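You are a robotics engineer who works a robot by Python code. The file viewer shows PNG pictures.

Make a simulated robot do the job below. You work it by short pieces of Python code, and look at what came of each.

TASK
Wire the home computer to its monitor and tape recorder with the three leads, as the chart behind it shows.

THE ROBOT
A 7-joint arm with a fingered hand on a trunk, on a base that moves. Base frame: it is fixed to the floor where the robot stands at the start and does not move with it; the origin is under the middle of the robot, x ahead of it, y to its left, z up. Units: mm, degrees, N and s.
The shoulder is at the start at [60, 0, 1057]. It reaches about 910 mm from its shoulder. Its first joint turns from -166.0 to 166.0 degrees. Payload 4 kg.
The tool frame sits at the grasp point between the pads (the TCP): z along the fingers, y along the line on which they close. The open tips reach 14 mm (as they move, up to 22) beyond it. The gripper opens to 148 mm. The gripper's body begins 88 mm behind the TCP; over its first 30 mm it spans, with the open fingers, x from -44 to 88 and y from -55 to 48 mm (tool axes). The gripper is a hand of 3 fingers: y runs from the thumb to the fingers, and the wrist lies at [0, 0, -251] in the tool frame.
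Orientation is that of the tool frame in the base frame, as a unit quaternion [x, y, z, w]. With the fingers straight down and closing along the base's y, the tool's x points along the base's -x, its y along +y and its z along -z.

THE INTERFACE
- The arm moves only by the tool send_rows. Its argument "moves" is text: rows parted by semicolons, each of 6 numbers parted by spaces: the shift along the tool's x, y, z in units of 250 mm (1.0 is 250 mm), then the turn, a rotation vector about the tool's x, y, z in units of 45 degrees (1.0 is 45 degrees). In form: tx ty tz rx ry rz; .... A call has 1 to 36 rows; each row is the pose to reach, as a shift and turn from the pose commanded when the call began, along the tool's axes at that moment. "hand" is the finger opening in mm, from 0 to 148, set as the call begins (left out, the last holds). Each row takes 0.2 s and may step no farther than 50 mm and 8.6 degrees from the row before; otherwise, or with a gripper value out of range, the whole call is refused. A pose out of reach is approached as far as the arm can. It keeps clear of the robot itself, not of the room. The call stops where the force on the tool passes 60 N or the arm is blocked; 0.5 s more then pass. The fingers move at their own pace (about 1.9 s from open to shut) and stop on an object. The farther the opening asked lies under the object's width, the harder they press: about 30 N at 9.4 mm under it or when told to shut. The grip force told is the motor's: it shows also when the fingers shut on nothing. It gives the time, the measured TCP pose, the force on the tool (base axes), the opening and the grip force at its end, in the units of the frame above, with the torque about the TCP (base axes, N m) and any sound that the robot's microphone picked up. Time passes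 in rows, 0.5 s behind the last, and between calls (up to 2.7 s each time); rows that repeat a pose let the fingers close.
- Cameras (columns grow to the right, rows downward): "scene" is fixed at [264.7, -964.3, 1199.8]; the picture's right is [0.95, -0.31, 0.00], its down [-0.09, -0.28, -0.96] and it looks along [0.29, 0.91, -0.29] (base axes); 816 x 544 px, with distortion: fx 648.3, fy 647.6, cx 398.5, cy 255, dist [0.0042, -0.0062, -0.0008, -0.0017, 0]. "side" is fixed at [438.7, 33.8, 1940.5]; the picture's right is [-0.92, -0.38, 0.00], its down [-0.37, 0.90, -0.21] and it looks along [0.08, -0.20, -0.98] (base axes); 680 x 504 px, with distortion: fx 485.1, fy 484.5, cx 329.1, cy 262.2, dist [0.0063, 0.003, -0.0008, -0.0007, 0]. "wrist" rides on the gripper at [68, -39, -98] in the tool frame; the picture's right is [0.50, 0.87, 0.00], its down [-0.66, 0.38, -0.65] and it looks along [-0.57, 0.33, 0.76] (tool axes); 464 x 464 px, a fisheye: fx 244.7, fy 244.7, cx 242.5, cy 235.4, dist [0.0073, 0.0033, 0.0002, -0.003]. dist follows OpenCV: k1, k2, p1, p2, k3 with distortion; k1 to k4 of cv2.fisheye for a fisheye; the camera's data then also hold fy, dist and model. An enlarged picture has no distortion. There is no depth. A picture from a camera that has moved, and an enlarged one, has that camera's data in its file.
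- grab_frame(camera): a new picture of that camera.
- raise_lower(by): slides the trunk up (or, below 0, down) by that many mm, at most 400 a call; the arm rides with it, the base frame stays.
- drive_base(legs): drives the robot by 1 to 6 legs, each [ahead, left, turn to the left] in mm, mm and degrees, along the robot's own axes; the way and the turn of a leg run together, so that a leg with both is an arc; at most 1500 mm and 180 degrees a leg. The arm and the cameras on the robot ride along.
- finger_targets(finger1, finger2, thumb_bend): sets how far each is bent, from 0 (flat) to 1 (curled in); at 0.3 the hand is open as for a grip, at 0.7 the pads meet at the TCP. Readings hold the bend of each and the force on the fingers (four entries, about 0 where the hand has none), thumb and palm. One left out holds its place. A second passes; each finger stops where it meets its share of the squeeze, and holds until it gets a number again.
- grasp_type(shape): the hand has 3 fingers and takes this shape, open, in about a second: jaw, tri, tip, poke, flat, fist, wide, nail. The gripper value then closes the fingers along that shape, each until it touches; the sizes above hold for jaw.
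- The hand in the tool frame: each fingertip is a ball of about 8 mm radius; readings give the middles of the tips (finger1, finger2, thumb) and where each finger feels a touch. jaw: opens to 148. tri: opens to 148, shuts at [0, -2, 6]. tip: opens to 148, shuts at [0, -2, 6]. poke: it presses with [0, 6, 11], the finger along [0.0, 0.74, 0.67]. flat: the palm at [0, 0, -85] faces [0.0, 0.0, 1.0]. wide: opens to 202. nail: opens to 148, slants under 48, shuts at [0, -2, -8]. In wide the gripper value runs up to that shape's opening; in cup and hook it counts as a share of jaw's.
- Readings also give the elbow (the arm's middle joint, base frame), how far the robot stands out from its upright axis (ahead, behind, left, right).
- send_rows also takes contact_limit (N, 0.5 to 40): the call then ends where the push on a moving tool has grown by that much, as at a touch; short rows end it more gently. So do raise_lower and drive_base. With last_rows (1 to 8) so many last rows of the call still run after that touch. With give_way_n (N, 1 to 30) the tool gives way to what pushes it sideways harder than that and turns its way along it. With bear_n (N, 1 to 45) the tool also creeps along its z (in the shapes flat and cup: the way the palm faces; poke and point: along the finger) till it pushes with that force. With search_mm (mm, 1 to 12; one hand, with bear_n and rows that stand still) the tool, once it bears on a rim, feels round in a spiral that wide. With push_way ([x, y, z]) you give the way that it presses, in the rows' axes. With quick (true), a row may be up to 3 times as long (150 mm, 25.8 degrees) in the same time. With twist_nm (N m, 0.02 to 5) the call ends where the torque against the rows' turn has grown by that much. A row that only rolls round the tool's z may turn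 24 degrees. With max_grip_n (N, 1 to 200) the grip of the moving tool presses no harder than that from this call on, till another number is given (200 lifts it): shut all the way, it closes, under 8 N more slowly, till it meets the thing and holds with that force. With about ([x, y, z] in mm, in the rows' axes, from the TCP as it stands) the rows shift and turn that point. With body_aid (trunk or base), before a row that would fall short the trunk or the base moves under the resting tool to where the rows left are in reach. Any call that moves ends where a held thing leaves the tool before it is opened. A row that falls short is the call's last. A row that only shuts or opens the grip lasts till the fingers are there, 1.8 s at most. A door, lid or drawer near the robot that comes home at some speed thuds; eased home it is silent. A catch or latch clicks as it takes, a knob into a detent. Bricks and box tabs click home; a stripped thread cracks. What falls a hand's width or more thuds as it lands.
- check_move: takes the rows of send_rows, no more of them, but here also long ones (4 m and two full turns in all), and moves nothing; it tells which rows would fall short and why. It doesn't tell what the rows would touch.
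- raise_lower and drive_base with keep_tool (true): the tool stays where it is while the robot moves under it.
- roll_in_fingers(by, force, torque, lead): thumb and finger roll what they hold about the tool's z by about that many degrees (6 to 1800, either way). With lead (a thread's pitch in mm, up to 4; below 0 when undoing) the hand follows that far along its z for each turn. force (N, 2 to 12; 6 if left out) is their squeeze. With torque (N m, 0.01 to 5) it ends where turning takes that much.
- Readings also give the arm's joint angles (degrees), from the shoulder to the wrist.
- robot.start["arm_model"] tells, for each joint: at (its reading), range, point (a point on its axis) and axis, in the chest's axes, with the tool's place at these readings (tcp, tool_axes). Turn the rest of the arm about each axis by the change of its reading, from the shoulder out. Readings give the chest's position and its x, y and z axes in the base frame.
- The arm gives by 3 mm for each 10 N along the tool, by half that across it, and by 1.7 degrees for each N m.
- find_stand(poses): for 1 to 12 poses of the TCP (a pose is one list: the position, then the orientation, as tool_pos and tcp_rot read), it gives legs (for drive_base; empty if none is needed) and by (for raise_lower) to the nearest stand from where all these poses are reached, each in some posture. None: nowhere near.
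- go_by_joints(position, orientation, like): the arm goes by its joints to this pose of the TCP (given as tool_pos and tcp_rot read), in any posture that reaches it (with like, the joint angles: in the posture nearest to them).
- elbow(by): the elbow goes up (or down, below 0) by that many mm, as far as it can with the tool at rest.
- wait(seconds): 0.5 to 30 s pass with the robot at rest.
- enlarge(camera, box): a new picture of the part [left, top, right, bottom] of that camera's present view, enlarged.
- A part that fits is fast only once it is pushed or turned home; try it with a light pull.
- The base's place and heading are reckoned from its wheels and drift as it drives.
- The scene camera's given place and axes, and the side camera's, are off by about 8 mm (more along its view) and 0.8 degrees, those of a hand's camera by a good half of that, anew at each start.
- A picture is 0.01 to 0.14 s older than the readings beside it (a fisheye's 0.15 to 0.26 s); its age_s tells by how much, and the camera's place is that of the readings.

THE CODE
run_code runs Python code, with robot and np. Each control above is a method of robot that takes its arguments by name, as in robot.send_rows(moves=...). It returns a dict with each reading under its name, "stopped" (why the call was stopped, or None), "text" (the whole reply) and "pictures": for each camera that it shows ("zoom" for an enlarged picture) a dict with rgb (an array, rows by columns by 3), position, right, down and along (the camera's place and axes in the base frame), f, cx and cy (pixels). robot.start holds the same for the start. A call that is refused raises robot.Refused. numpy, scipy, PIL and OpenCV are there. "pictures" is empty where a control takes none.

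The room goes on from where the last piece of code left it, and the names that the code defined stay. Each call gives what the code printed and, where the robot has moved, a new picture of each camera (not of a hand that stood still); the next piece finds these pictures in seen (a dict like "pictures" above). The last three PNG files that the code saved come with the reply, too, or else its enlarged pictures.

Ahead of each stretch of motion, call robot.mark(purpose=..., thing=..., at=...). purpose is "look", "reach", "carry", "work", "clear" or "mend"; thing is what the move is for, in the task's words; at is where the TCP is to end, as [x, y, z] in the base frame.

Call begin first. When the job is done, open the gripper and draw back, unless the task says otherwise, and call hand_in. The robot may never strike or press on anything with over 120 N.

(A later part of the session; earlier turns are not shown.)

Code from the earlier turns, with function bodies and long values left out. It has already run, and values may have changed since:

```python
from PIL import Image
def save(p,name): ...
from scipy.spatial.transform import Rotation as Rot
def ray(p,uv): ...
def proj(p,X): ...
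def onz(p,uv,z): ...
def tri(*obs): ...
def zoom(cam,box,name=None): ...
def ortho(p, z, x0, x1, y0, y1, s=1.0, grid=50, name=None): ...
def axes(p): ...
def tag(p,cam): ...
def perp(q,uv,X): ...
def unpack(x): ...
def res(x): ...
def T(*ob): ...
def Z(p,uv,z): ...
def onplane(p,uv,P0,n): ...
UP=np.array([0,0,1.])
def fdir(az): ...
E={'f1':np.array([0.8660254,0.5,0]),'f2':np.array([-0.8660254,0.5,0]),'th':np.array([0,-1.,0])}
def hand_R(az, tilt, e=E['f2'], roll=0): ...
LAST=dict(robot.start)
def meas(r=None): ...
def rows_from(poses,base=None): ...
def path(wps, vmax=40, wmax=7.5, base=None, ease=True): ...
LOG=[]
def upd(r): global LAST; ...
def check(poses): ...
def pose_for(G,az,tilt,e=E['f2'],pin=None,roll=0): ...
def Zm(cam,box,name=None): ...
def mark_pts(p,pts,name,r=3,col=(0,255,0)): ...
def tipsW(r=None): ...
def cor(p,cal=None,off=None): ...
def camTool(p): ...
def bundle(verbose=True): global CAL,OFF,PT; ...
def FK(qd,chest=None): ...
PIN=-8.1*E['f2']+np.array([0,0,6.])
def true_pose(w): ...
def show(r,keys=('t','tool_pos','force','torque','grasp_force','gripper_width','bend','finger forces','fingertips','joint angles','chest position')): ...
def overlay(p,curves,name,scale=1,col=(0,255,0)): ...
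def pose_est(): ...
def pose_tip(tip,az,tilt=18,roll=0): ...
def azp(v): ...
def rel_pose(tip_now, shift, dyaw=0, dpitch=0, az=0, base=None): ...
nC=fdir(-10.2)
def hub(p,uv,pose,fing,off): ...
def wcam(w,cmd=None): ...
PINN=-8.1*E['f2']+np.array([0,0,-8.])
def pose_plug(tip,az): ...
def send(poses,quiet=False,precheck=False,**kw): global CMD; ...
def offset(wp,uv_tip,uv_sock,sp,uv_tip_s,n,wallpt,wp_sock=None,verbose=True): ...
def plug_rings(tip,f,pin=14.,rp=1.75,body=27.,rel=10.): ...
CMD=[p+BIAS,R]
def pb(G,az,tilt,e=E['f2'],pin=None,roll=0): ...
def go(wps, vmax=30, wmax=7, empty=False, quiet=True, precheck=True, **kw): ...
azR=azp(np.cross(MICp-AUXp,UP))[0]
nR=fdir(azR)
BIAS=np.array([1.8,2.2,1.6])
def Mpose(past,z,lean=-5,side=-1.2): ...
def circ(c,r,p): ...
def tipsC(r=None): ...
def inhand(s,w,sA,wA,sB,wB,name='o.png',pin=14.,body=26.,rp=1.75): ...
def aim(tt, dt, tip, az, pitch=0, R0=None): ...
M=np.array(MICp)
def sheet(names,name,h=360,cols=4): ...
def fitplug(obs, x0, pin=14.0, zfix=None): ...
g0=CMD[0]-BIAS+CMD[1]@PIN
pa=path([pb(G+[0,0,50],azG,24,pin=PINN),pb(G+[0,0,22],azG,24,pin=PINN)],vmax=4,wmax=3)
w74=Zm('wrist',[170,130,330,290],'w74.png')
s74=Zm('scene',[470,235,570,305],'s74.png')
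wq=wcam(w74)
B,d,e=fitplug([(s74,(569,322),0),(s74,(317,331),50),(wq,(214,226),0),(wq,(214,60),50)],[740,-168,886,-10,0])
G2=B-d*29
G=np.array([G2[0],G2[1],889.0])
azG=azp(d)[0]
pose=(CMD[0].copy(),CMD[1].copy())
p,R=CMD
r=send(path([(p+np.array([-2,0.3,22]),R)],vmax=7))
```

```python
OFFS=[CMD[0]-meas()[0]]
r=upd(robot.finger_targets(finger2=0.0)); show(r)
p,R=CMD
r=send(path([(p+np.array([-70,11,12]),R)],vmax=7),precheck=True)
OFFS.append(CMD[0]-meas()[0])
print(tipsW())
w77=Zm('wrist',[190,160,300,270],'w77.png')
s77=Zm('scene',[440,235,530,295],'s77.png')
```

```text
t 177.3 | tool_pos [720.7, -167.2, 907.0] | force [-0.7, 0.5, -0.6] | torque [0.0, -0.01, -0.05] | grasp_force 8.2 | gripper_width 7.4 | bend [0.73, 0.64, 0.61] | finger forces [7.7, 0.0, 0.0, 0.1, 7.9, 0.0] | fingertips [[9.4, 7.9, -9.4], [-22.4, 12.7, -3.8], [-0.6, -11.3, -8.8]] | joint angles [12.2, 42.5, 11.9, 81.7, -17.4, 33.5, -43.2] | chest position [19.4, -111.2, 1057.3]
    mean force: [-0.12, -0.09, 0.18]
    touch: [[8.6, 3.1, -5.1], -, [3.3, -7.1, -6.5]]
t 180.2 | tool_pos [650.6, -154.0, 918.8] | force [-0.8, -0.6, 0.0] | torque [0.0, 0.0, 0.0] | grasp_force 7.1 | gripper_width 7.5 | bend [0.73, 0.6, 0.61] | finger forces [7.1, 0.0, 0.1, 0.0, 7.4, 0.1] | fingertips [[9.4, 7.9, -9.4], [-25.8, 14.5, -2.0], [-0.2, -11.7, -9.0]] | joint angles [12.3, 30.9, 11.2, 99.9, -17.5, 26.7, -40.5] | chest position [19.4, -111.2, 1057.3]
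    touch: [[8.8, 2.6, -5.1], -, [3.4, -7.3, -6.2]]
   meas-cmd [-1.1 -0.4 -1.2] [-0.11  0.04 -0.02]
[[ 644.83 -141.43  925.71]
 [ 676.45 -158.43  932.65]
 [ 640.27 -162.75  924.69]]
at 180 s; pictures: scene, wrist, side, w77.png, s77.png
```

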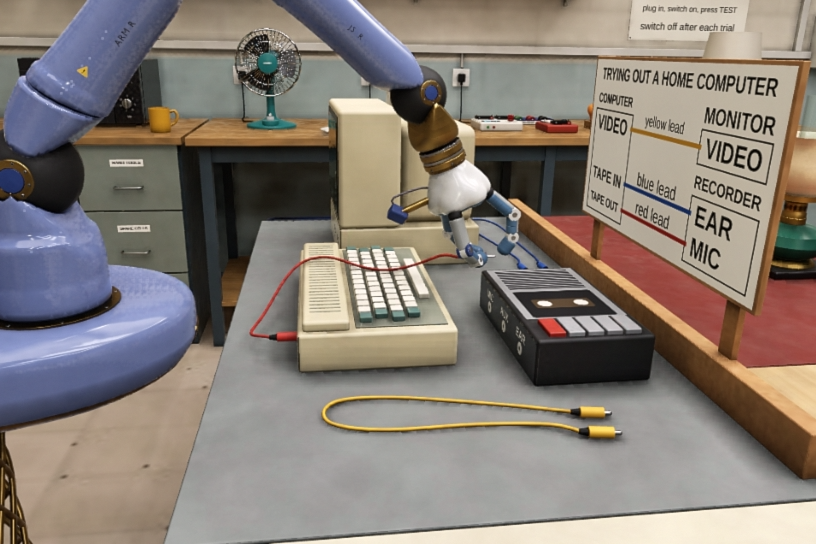

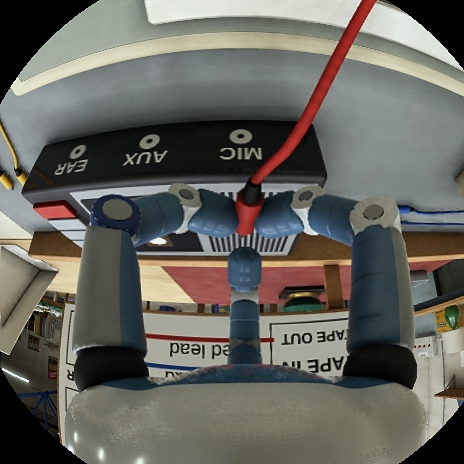

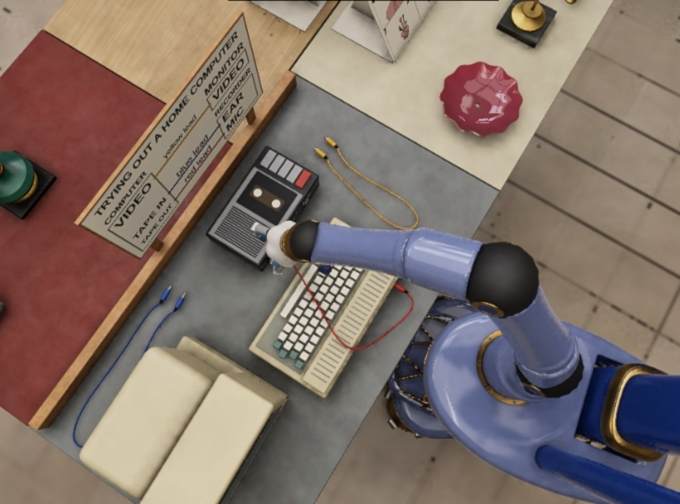

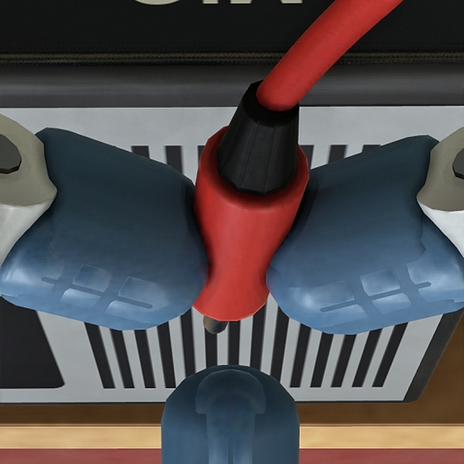

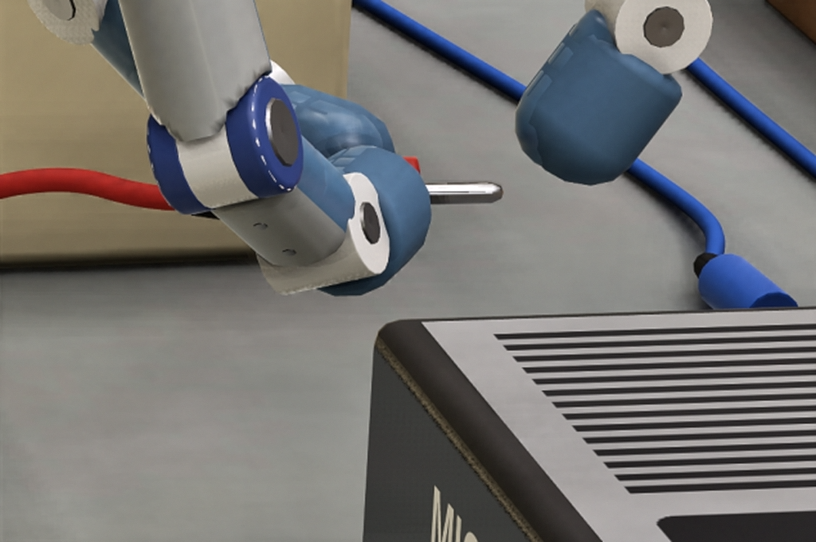

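```python
def openT(target=0.0,tol=0.025):
    for i in range(11):
        r=upd(robot.finger_targets(finger2=target))
        print(r['bend'],r['fingertips'][1],r['finger forces'][0],r['finger forces'][4])
        if r['bend'][1]<=target+tol: break
    return r
r=openT(); show(r)
w78=Zm('wrist',[190,160,300,270],'w78.png')
s78=Zm('scene',[440,235,510,285],'s78.png')
```

```text
[0.73, 0.48, 0.62] [-44.3, 24.4, 1.1] 7.0 7.3
[0.73, 0.38, 0.63] [-58.8, 33.6, 1.6] 7.0 7.4
[0.73, 0.31, 0.61] [-69.8, 39.7, -1.8] 8.1 7.9
[0.73, 0.27, 0.61] [-74.5, 43.0, -2.2] 8.2 7.8
[0.72, 0.22, 0.93] [-79.1, 46.4, -3.5] 8.2 7.8
[0.72, 0.19, 0.95] [-83.2, 47.6, -5.5] 8.3 7.6
[0.72, 0.15, 0.97] [-87.3, 49.2, -7.1] 8.2 7.4
[0.72, 0.09, 0.99] [-91.7, 52.7, -8.6] 8.1 7.4
[0.72, 0.0, 1.0] [-98.8, 57.8, -13.8] 8.2 7.4
t 189.4 | tool_pos [650.7, -154.1, 918.9] | force [0.3, -0.5, 0.1] | torque [0.0, -0.03, 0.01] | grasp_force 7.4 | gripper_width 6.9 | bend [0.72, 0.0, 1.0] | finger forces [8.2, 0.0, 0.0, 0.0, 7.4, 0.1] | fingertips [[10.2, 8.9, -7.7], [-98.8, 57.8, -13.8], [0.5, -10.5, -9.6]] | joint angles [12.3, 30.9, 11.3, 99.9, -17.5, 26.7, -40.5] | chest position [19.4, -111.2, 1057.3]
    mean force: [0.01, -0.13, -0.36]
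    touch: [[8.3, 3.1, -5.2], -, [3.3, -5.8, -7.7]]
at 189 s; pictures: scene, wrist, side, w78.png, s78.png
```

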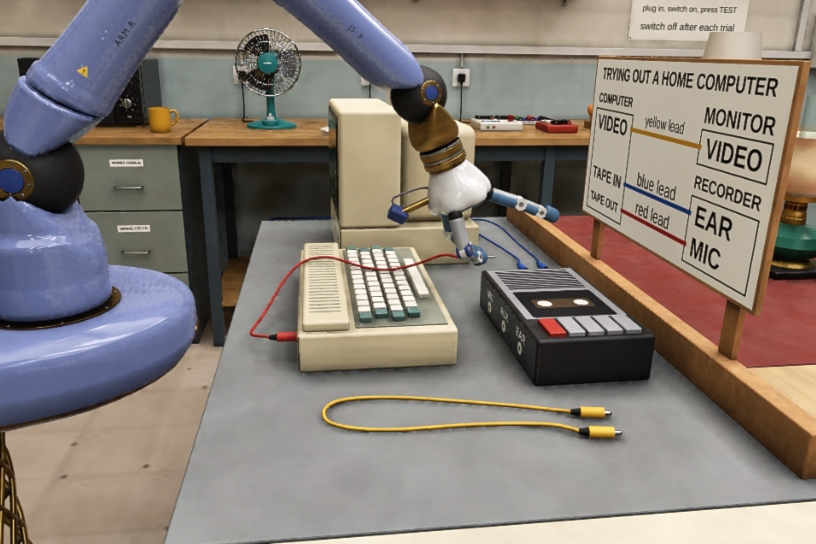

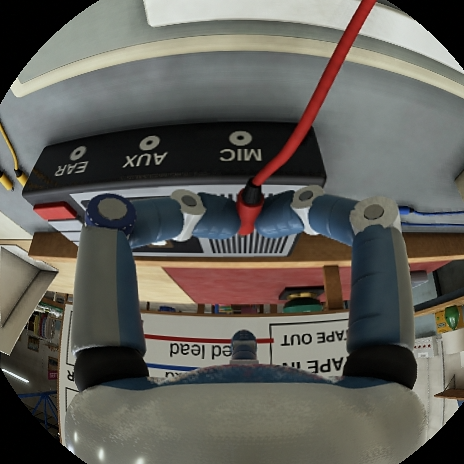

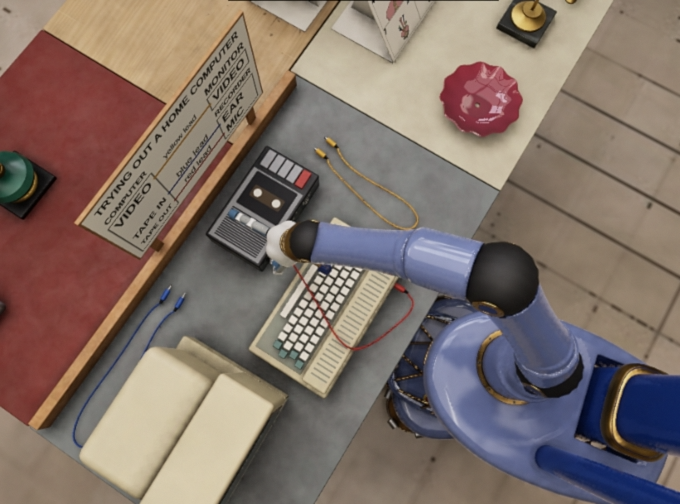

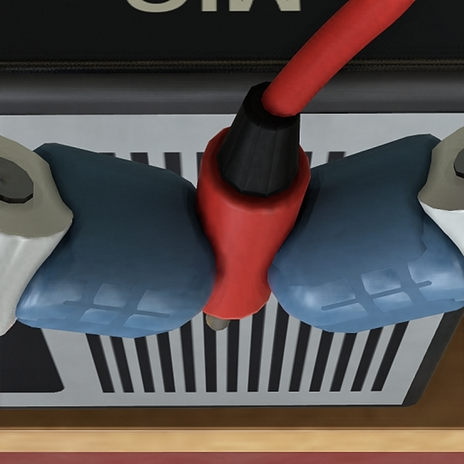

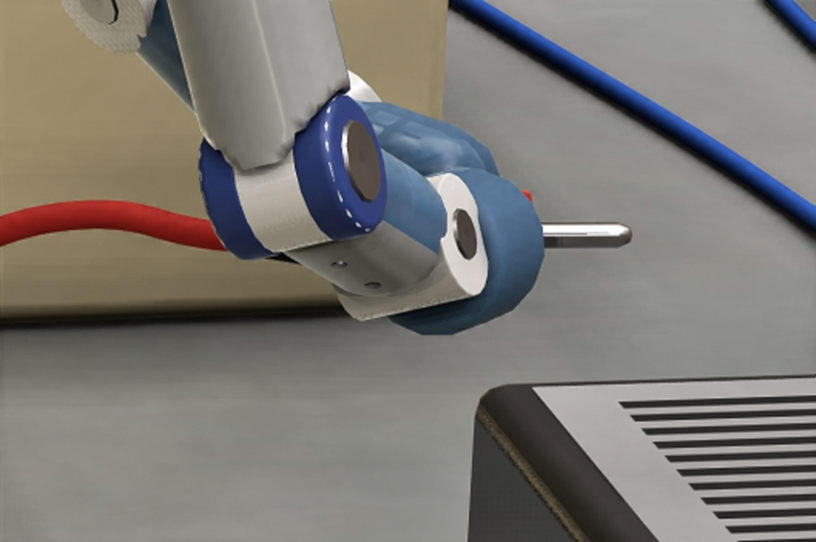

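```python
def fitplug2(obs,lines,x0):
    # obs: (pic,uv,s) points on the axis; lines: (pic,uv) points anywhere on the axis' image
    from scipy.optimize import least_squares
    def dirv(x): a,p=np.radians(x[3:5]); return np.array([np.cos(a)*np.cos(p),np.sin(a)*np.cos(p),np.sin(p)])
    def res(x):
        out=[]; D=dirv(x)
        for pic,uv,s in obs:
            o,dd=ray(cor(pic),uv); X=x[:3]-D*s; v=X-o; out+=list(v-dd*(v@dd))
        for pic,uv,wt in lines:
            o,dd=ray(cor(pic),uv); n=np.cross(dd,D); n/=np.linalg.norm(n); out.append(wt*((x[:3]-o)@n))
        return out
    s=least_squares(res,x0); return s.x[:3],dirv(s.x),np.round(s.fun,1)
def both(s,wq,rings,name='o.png'):
    a=overlay(s,rings,None); b=overlay(wq,rings,None,scale=a.height/wq['rgb'].shape[0])
    im=Image.new('RGB',(a.width+b.width,a.height)); im.paste(a,(0,0)); im.paste(b,(a.width,0)); im.save(name)
wq=wcam(w78)
B,d,e=fitplug2([(s78,(620,235),1.75),(wq,(218,319),1.75),(wq,(255,168),40),(wq,(271,104),50)],[(s78,(548,235),2),(s78,(270,243),0.5)],[670,-160,922,-15,0])
print(B,azp(d),e)
both(s78,wq,plug_rings(B,d,body=26))
p,R=CMD[0]-BIAS,CMD[1]; tt=R.T@(B-p); dt=R.T@d; print(tt,dt)
tp=np.array(LAST['fingertips']); print('behind face',[round(-((tp[i]-tt)@dt)-14,1) for i in (0,2)])
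edge=np.array([630.2,-159.6,845.6])+Rot.from_quat([l for l in LOG if l['t']==158.3][0]['tcp_rot']).as_matrix()@np.array([7.5,-55.0,-38.8]); print('edge',edge,'gap',(M-edge)@nR)
for gap,dz in((7,18),(4,4),(3,0)):
    P,Rr=aim(tt,dt,M-gap*nR+[0,0,dz],azR,0); P=P-BIAS
    print(gap,dz,'tilt %.1f'%np.degrees(np.arccos(-Rr[2,2])),'az',azp(Rr@E['f2']),'T',P+Rr@tp[1],'cam',P+Rr@np.array([68,-39,-98]))
    for nm,ax in(('th',E['th']),('f1',E['f1'])):
        side=np.cross([0,0,1.],ax); side*=np.sign(side@(-E['f2']))
        for z in(-38.8,-48):
            K=P+Rr@(ax*(55 if z>-40 else 54)+side*7.5+np.array([0,0,z])); print('   ',nm,'clear %.1f'%((K-edge)@nC),'z %.0f'%K[2])
```

```text
[ 668.11 -160.36  918.77] (np.float64(-15.32), np.float64(0.9)) [-0.   0.   0.   0.1  0.   0.3 -0.2  0.1 -0.3  0.1 -0.1  0.1  0.1 -0.3]
[-15.77   7.15   7.26] [-0.85  0.36  0.39]
behind face [np.float64(13.2), np.float64(12.7)]
edge [ 578.2  -194.23  871.75] gap 77.41486697007512
7 18 tilt 23.1 az (np.float64(-3.26), np.float64(23.11)) T [ 735.95 -165.75  917.94] cam [ 525.82 -154.73  919.7 ]
    th clear 10.4 z 882
    th clear 7.2 z 891
    f1 clear -0.4 z 883
    f1 clear -3.4 z 892
4 4 tilt 23.1 az (np.float64(-3.26), np.float64(23.11)) T [ 738.91 -166.24  903.94] cam [ 528.77 -155.23  905.7 ]
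    th clear 13.4 z 868
    th clear 10.2 z 877
    f1 clear 2.6 z 869
    f1 clear -0.4 z 878
3 0 tilt 23.1 az (np.float64(-3.26), np.float64(23.11)) T [ 739.9  -166.41  899.94] cam [ 529.76 -155.4   901.7 ]
    th clear 14.4 z 864
    th clear 11.2 z 873
    f1 clear 3.6 z 865
    f1 clear 0.6 z 874
at 189 s; pictures: o.png
```

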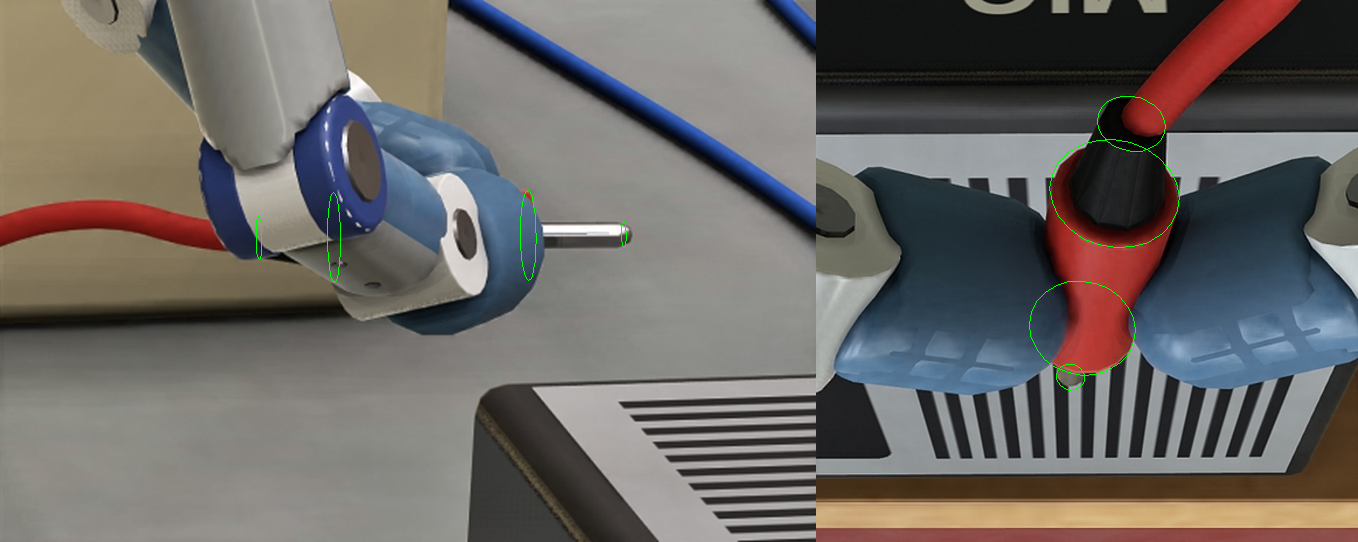

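```python
w79=Zm('wrist',[50,100,290,200],'w79.png')
s79=Zm('scene',[470,285,560,365],'s79.png')
print(w79['rgb'].shape,s79['rgb'].shape)
```

```text
(464, 464, 3) (542, 816, 3)
at 189 s; pictures: w79.png, s79.png
```

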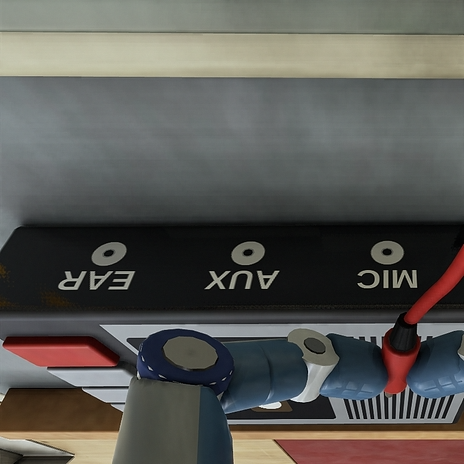

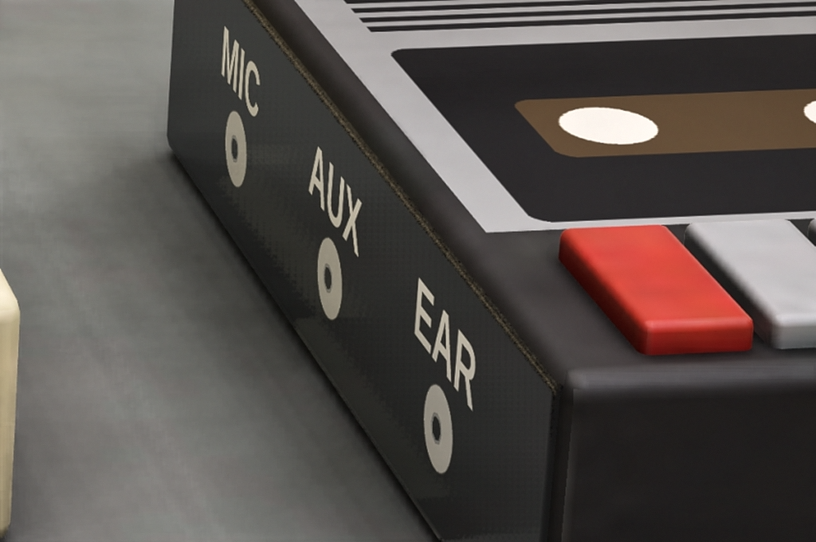

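```python
wq=wcam(w79)
S=[T((s79,a),(wq,b)) for a,b in(((235.5,149),(387,252)),((329.5,278.5),(248,252.5)),((438,429),(109,253)))]
print(S); v=S[0][0]-S[2][0]; print('az',azp(v)[0]-90,np.linalg.norm(v))
print([Z(s79,a,842.4) for a in((235.5,149),(329.5,278.5),(438,429))])
```

```text
[(array([ 663.4, -160.3,  840.8]), array([0.2, 0.2])), (array([ 652.1, -229.5,  841.2]), array([0.1, 0.1])), (array([ 640.8, -298.3,  841.4]), array([0.1, 0.1]))]
az -9.299999999999997 139.83962242511956
[array([ 661.9, -163.7,  842.4]), array([ 650.9, -231.9,  842.4]), array([ 639.7, -300.3,  842.4])]
at 189 s; pictures: none, as the robot has not moved
```

```python
M=np.array([663.3,-160.8,841.2]); azR=-9.3; nR=fdir(azR); lR=np.cross(UP,nR)
azI=-10.6
wps=[aim(tt,dt,M-7*nR+[0,0,60],-13,0.5),aim(tt,dt,M-7*nR+[0,0,36],azI,0.3),aim(tt,dt,M-4.8*nR+[0,0,16],azI,0.3),aim(tt,dt,M-4.2*nR+[0,0,1.0],azI,0.3)]
robot.mark(purpose='carry',thing='red lead plug to recorder MIC',at=list(np.round(wps[-1][0]-BIAS,1)))
r=send(path(wps,vmax=6,wmax=2),precheck=True,contact_limit=3.5)
print(tipsW())
w80=Zm('wrist',[205,190,290,275],'w80.png')
s80=Zm('scene',[452,285,506,321],'s80.png')
```

```text
t 193.2 | tool_pos [641.6, -159.2, 843.7] | force [0.0, -0.2, 0.5] | torque [0.01, 0.05, -0.01] | grasp_force 7.0 | gripper_width 6.5 | bend [0.73, 0.0, 0.99] | finger forces [7.0, 0.0, 0.0, 0.1, 7.2, 0.0] | fingertips [[10.0, 6.9, -8.4], [-98.8, 57.8, -13.8], [0.5, -10.5, -9.6]] | joint angles [13.1, 37.9, 10.3, 104.0, -20.0, 16.0, -43.6] | chest position [19.4, -111.2, 1057.3]
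    touch: [[7.7, 2.3, -6.3], -, [3.2, -6.1, -6.6]]
   meas-cmd [-0.83 -4.33  0.07] [-0.12 -0.06  0.01]
[[ 634.29 -147.68  849.36]
 [ 740.86 -165.96  901.96]
 [ 631.94 -167.38  850.21]]
at 193 s; pictures: scene, wrist, side, w80.png, s80.png
```

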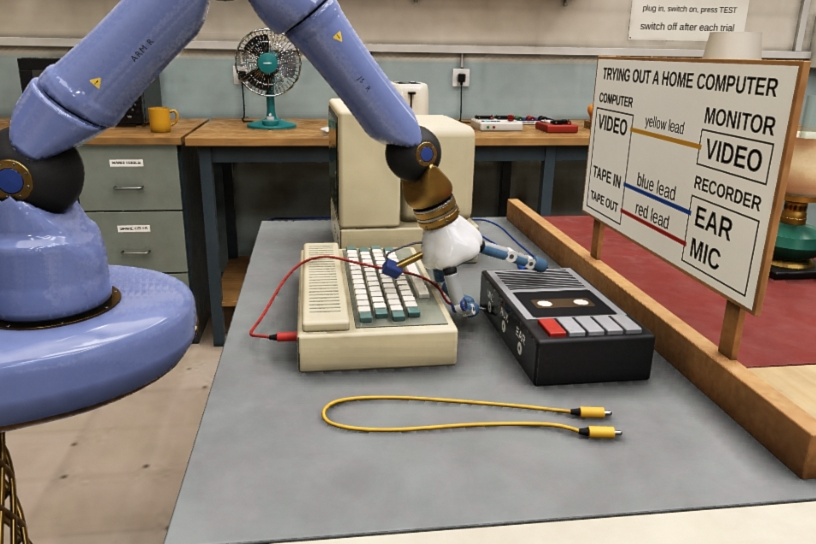

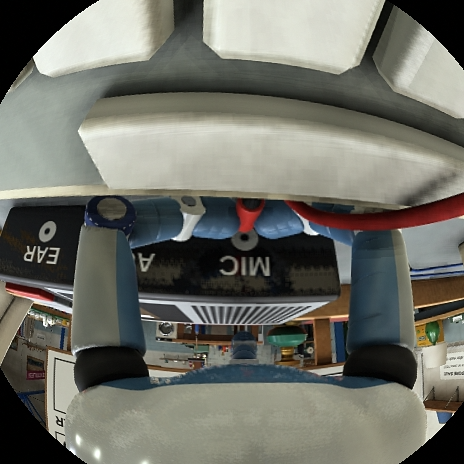

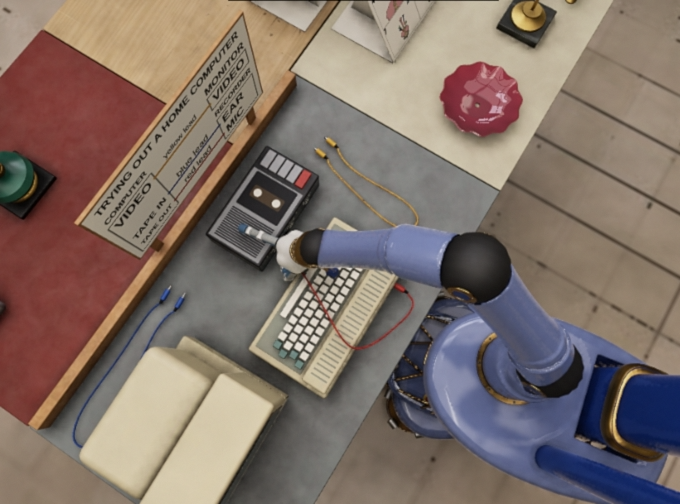

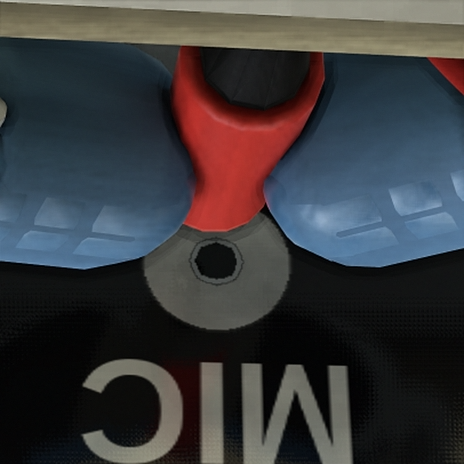

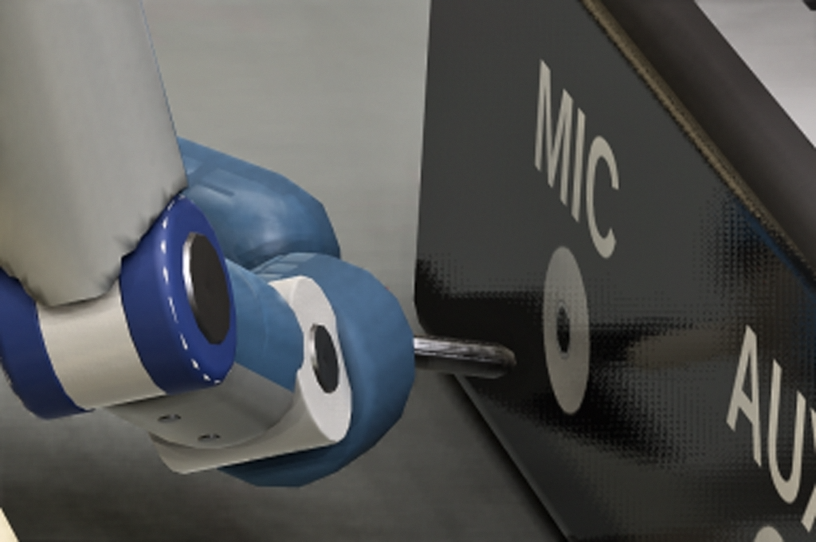

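```python
wq=wcam(w80)
Ms,e=T((s80,(565,330)),(wq,(216,260))); print('socket',Ms,e)
B,d,e=fitplug2([(s80,(500,361),1.75),(wq,(224,175),14),(wq,(249,59),40)],[(s80,(417,351.5),2)],[659,-160,840,-10,-6])
print(B,azp(d),e)
both(s80,wq,plug_rings(B,d,body=26)+[np.array([Ms-nR*30,Ms])])
dd=Ms-B; print('gap %.2f left %.2f up %.2f'%(dd@nR,dd@lR,dd[2]))
```

```text
socket [ 664.4 -158.6  840.2] [0. 0.]
[ 659.45 -158.53  837.27] (np.float64(-8.18), np.float64(-8.79)) [ 0.1  0.   0.1 -0.1 -0.  -0.2  0.   0.   0.1 -0. ]
gap 4.90 left 0.73 up 2.93
at 193 s; pictures: o.png
```

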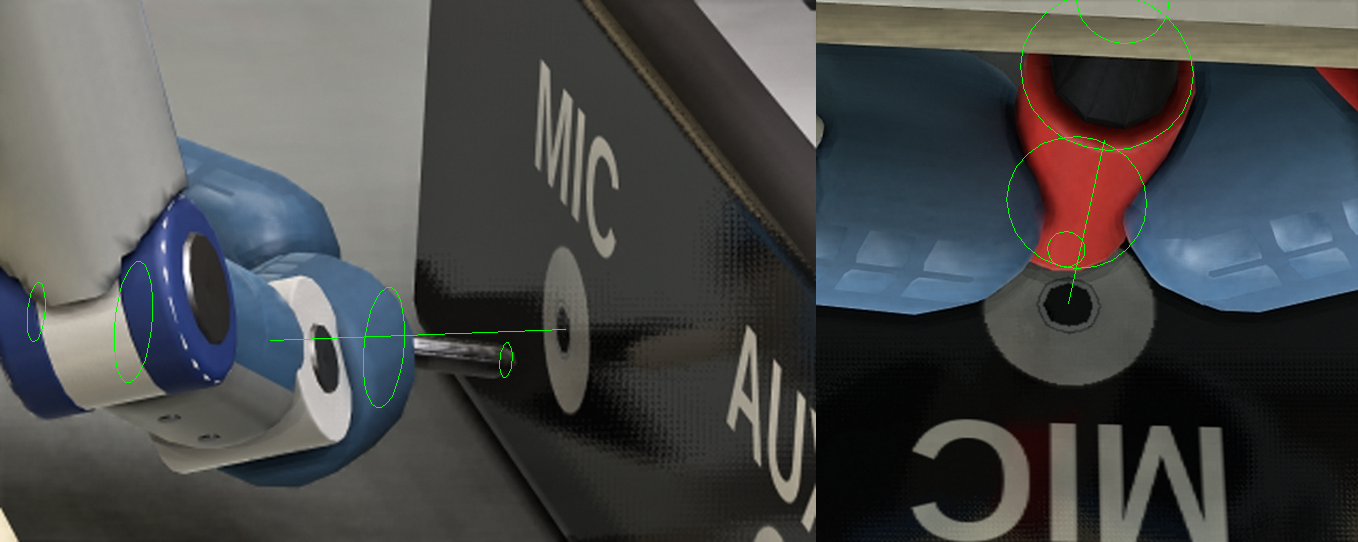

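```python
p,R=CMD[0]-BIAS,CMD[1]; tt=R.T@(B-p); dt=R.T@d
wp=aim(tt,dt,Ms-1.6*nR+[0,0,0.1],-9.0,-5.2)
print('tilt %.1f'%np.degrees(np.arccos(-wp[1][2,2])),'cam',wp[0]-BIAS+wp[1]@np.array([68,-39,-98]))
robot.mark(purpose='work',thing='red lead plug into recorder MIC',at=list(np.round(wp[0]-BIAS+11*nR,1)))
r=send(path([wp],vmax=2,wmax=1.2),contact_limit=3)
w81=Zm('wrist',[205,190,290,275],'w81.png')
s81=Zm('scene',[452,285,506,321],'s81.png')
```

```text
tilt 27.0 cam [ 529.89 -146.45  895.63]
t 194.8 | tool_pos [643.5, -156.4, 843.2] | force [0.3, 0.4, 0.3] | torque [-0.01, 0.0, -0.03] | grasp_force 7.1 | gripper_width 6.5 | bend [0.73, 0.0, 0.99] | finger forces [7.0, 0.1, 0.0, 0.1, 7.0, 0.0] | fingertips [[10.4, 7.2, -8.9], [-98.8, 57.8, -13.8], [0.5, -10.5, -9.6]] | joint angles [9.8, 36.9, 6.5, 106.5, -21.0, 10.7, -40.8] | chest position [19.3, -111.0, 1057.3]
    touch: [[8.4, 3.0, -6.2], -, [2.7, -6.8, -6.7]]
   meas-cmd [-2.07 -2.03 -2.27] [-0.12  0.49  0.17]
at 195 s; pictures: scene, wrist, side, w81.png, s81.png
```

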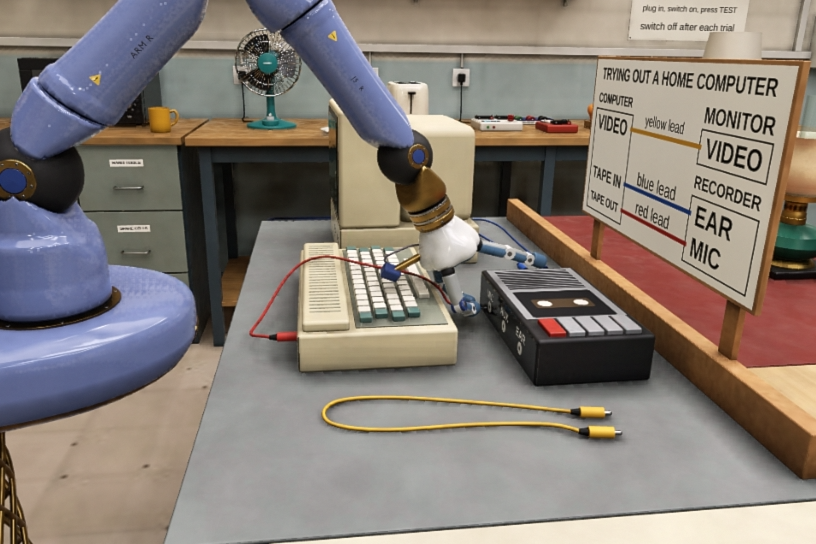

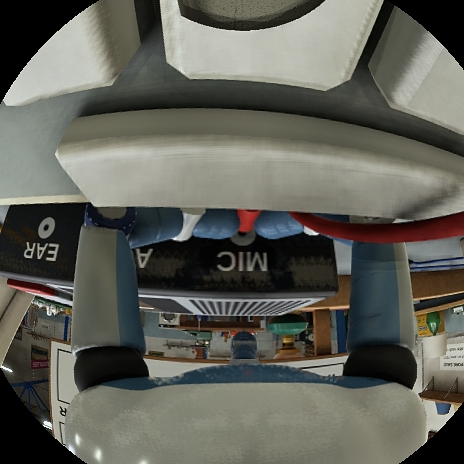

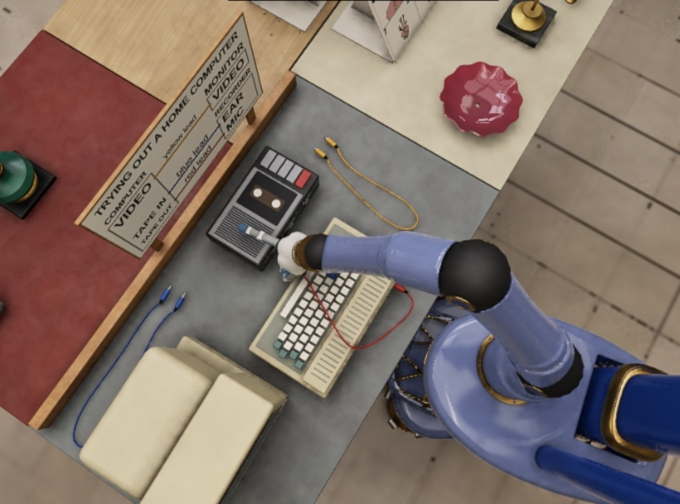

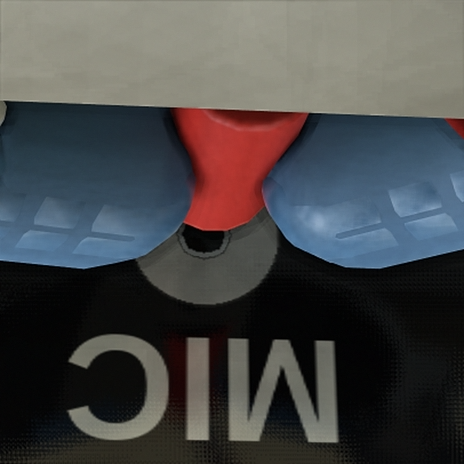

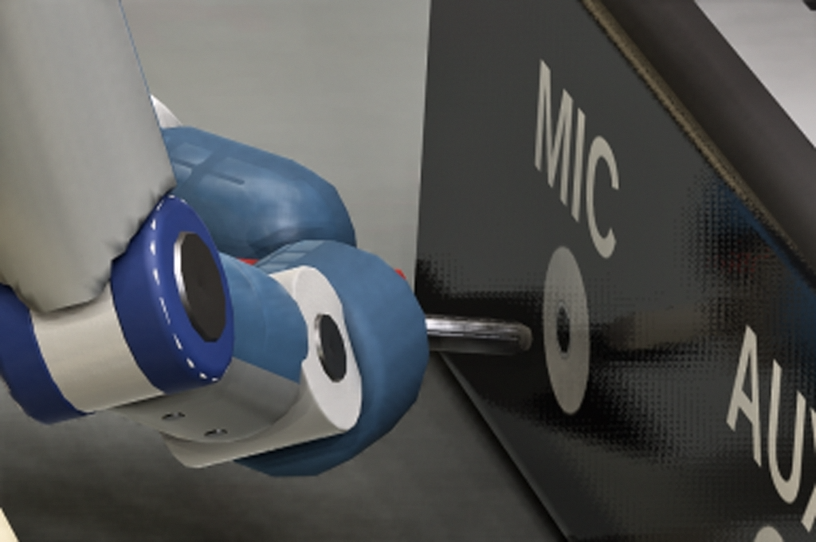

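```python
wq=wcam(w81)
Ms,e=T((s81,(565,330)),(wq,(205.5,234))); print('socket',Ms,e)
B,d,e=fitplug2([(s81,(516,340),1.75),(wq,(224,175),14),(wq,(249,60),40)],[(s81,(429,333),2)],[659,-160,840,-10,-6])
print(B,azp(d),e)
both(s81,wq,plug_rings(B,d,body=26)+[np.array([Ms-nR*30,Ms])])
dd=Ms-B; print('gap %.2f left %.2f up %.2f'%(dd@nR,dd@lR,dd[2]))
```

```text
socket [ 664.1 -159.5  841.1] [0.6 0.6]
[ 661.33 -158.5   839.25] (np.float64(-9.36), np.float64(-8.04)) [ 0.3 -0.1  0.1 -0.5 -0.2 -1.1  0.1 -0.   0.1 -0.5]
gap 2.90 left -0.54 up 1.85
at 195 s; pictures: o.png
```

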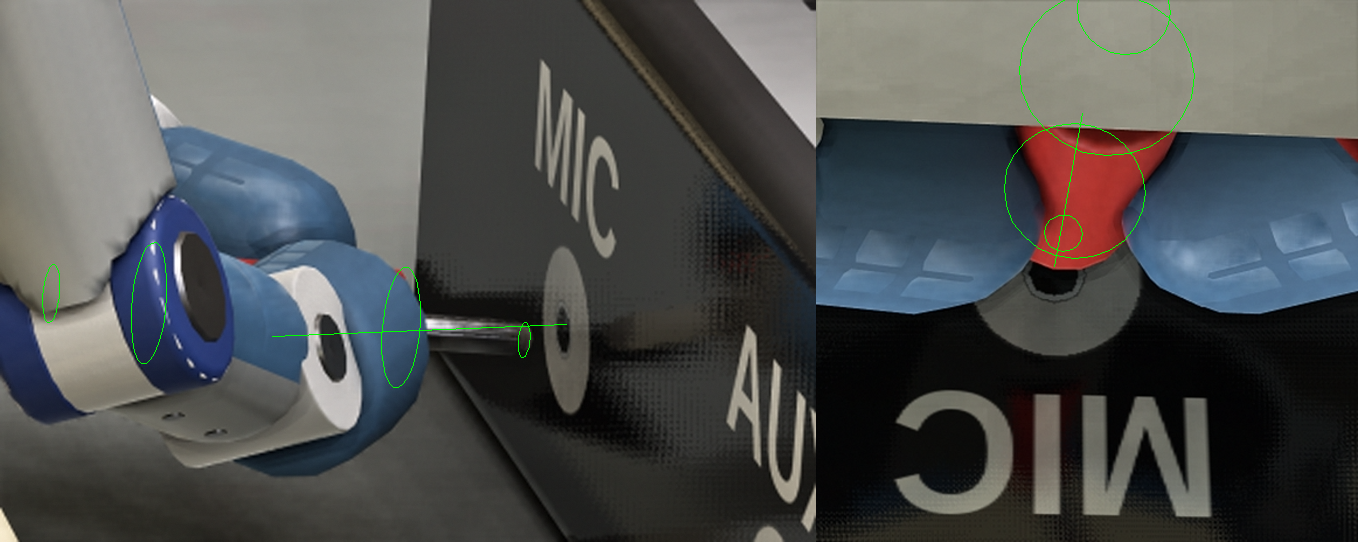

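```python
s82=Zm('scene',[365,250,425,300],'s82.png')
w82=Zm('wrist',[120,0,380,200],'w82.png')
cam=cor(wcam(w82))['position']; print(cam,proj(cor(s82),np.array([cam])))
```

```text
[ 531.79 -147.32  898.17] [[491.52 271.41]]
at 195 s; pictures: s82.png, w82.png
```

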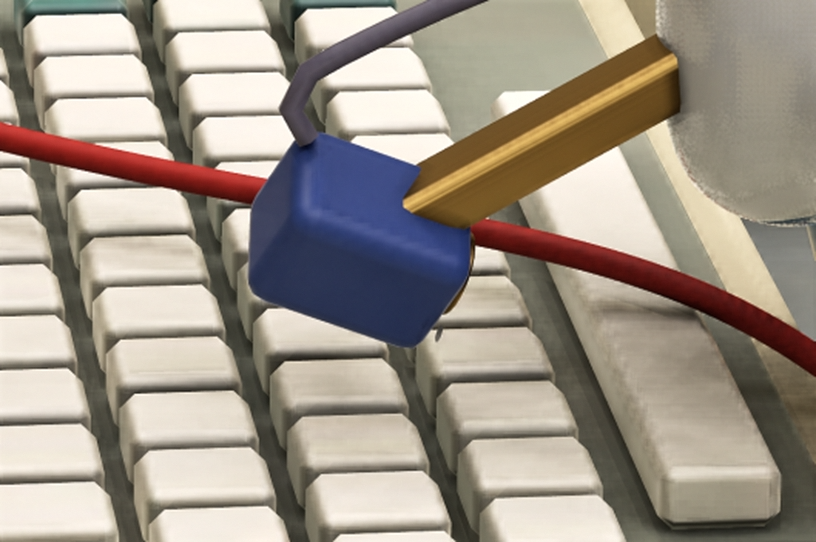

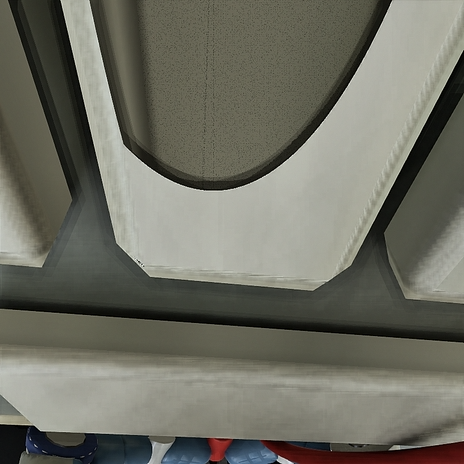

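```python
K=[Z(s82,uv,881) for uv in((551,380),(577,437),(600,495))]; print(K,np.linalg.norm(K[1]-K[0]),np.linalg.norm(K[2]-K[1]))
wq=wcam(w82)
for h in(878,880,882,884): print(h,np.linalg.norm(Z(wq,(148,273),h)-Z(wq,(404,297),h)))
left=np.cross(UP,fdir(azp(CMD[1]@E['f2'])[0]))
for hw in(8,11,14): print(hw,onplane(s82,(412,347),cam-left*hw,left))
```

```text
[array([ 541.5, -144. ,  881. ]), array([ 538.1, -164.8,  881. ]), array([ 534.4, -185. ,  881. ])] 21.076052761368775 20.536065835500235
878 20.321417273408866
880 18.282231811242312
882 16.243152403397573
884 14.31991620087212
8 [ 518.95 -154.22  891.34]
11 [ 518.02 -157.15  892.47]
14 [ 517.09 -160.08  893.6 ]
at 195 s; pictures: none, as the robot has not moved
```

```python
p,R=CMD
w1=(p+1.8*nR-0.6*lR+np.array([0,0,1.2]),R)
w2=(p+6.3*nR-0.6*lR+np.array([0,0,0.9]),R)
w3=(p+9.5*nR-0.6*lR+np.array([0,0,-1.0]),R)
w4=(p+13.5*nR-0.6*lR+np.array([0,0,-1.8]),R)
r=send(path([w1,w2,w3,w4],vmax=1.3,wmax=1),contact_limit=3)
w83=Zm('wrist',[205,190,290,275],'w83.png')
s83=Zm('scene',[452,285,506,321],'s83.png')
print((CMD[0]-p)@nR)
```

```text
t 197.6 | tool_pos [651.9, -158.7, 843.9] | force [-1.4, 0.1, 1.1] | torque [0.01, -0.02, -0.02] | grasp_force 7.3 | gripper_width 6.5 | bend [0.73, 0.0, 0.99] | finger forces [7.8, 0.1, 0.0, 0.0, 7.2, 0.0] | fingertips [[10.4, 7.2, -8.9], [-98.8, 57.8, -13.8], [-0.5, -11.7, -8.5]] | joint angles [10.3, 38.0, 7.1, 104.5, -20.9, 11.7, -41.3] | chest position [19.2, -111.2, 1057.3]
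    touch: [[8.1, 1.4, -5.1], -, [4.2, -7.2, -7.1]]
    stopped in row 10: the force on the tool changed by as much as was asked; the commanded pose now lies on the row's line, as far along as the tool got
   meas-cmd [-1.65 -2.41 -1.08] [-0.12  0.49  0.17]
8.18227827622098
at 198 s; pictures: scene, wrist, side, w83.png, s83.png
```

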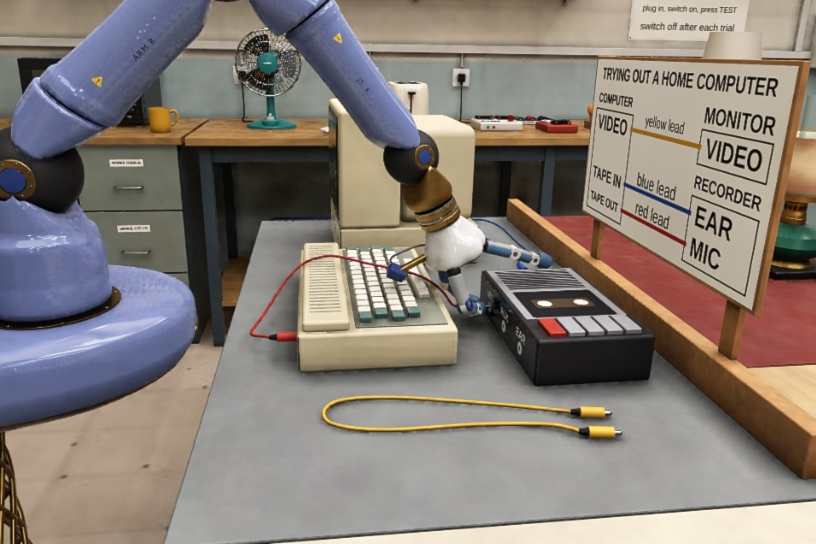

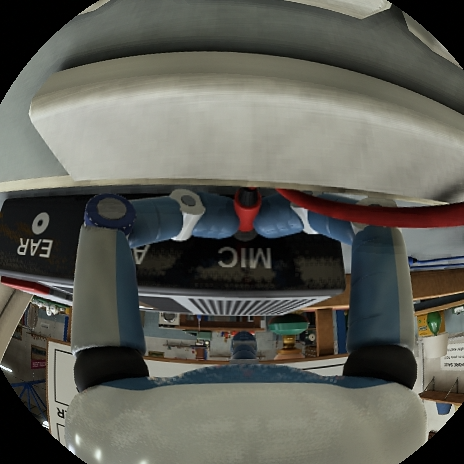

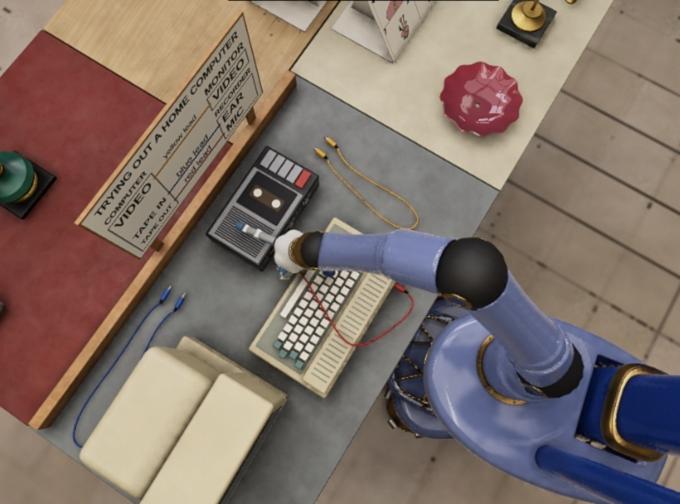

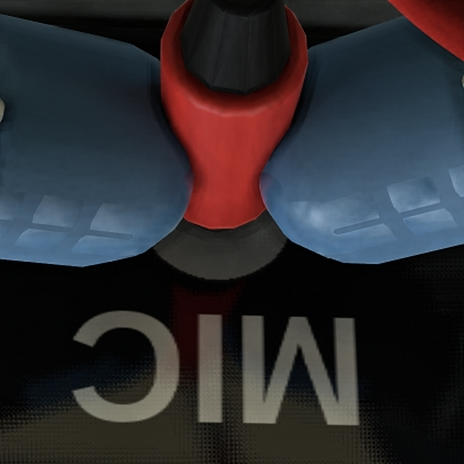

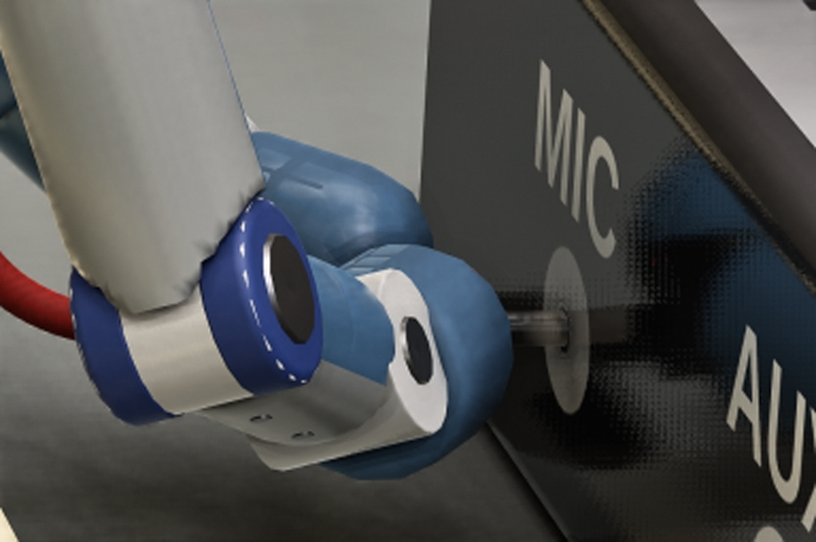

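```python
p,R=CMD
w1=(p+1.5*nR+0.7*lR+np.array([0,0,-1.2]),R)
w2=(p+5.2*nR+0.8*lR+np.array([0,0,-1.5]),R)
r=send(path([w1,w2],vmax=1.1,wmax=1),contact_limit=4)
w84=Zm('wrist',[205,190,290,275],'w84.png')
s84=Zm('scene',[452,285,506,321],'s84.png')
print((CMD[0]-p)@nR)
```

```text
t 199.4 | tool_pos [656.1, -157.9, 843.6] | force [-3.7, 1.2, 0.8] | torque [-0.02, -0.03, 0.05] | grasp_force 7.3 | gripper_width 6.5 | bend [0.73, 0.0, 0.99] | finger forces [7.9, 0.0, 0.0, 0.0, 7.6, 0.1] | fingertips [[10.4, 7.2, -8.9], [-98.8, 57.8, -13.8], [-0.5, -11.7, -8.5]] | joint angles [10.4, 38.7, 7.2, 103.4, -20.9, 12.2, -41.4] | chest position [18.9, -111.1, 1057.3]
    touch: [[8.5, 2.4, -5.5], -, [3.4, -6.4, -7.2]]
   meas-cmd [-2.71 -1.56  0.12] [-0.12  0.49  0.17]
5.200000000000012
at 199 s; pictures: scene, wrist, side, w84.png, s84.png
```

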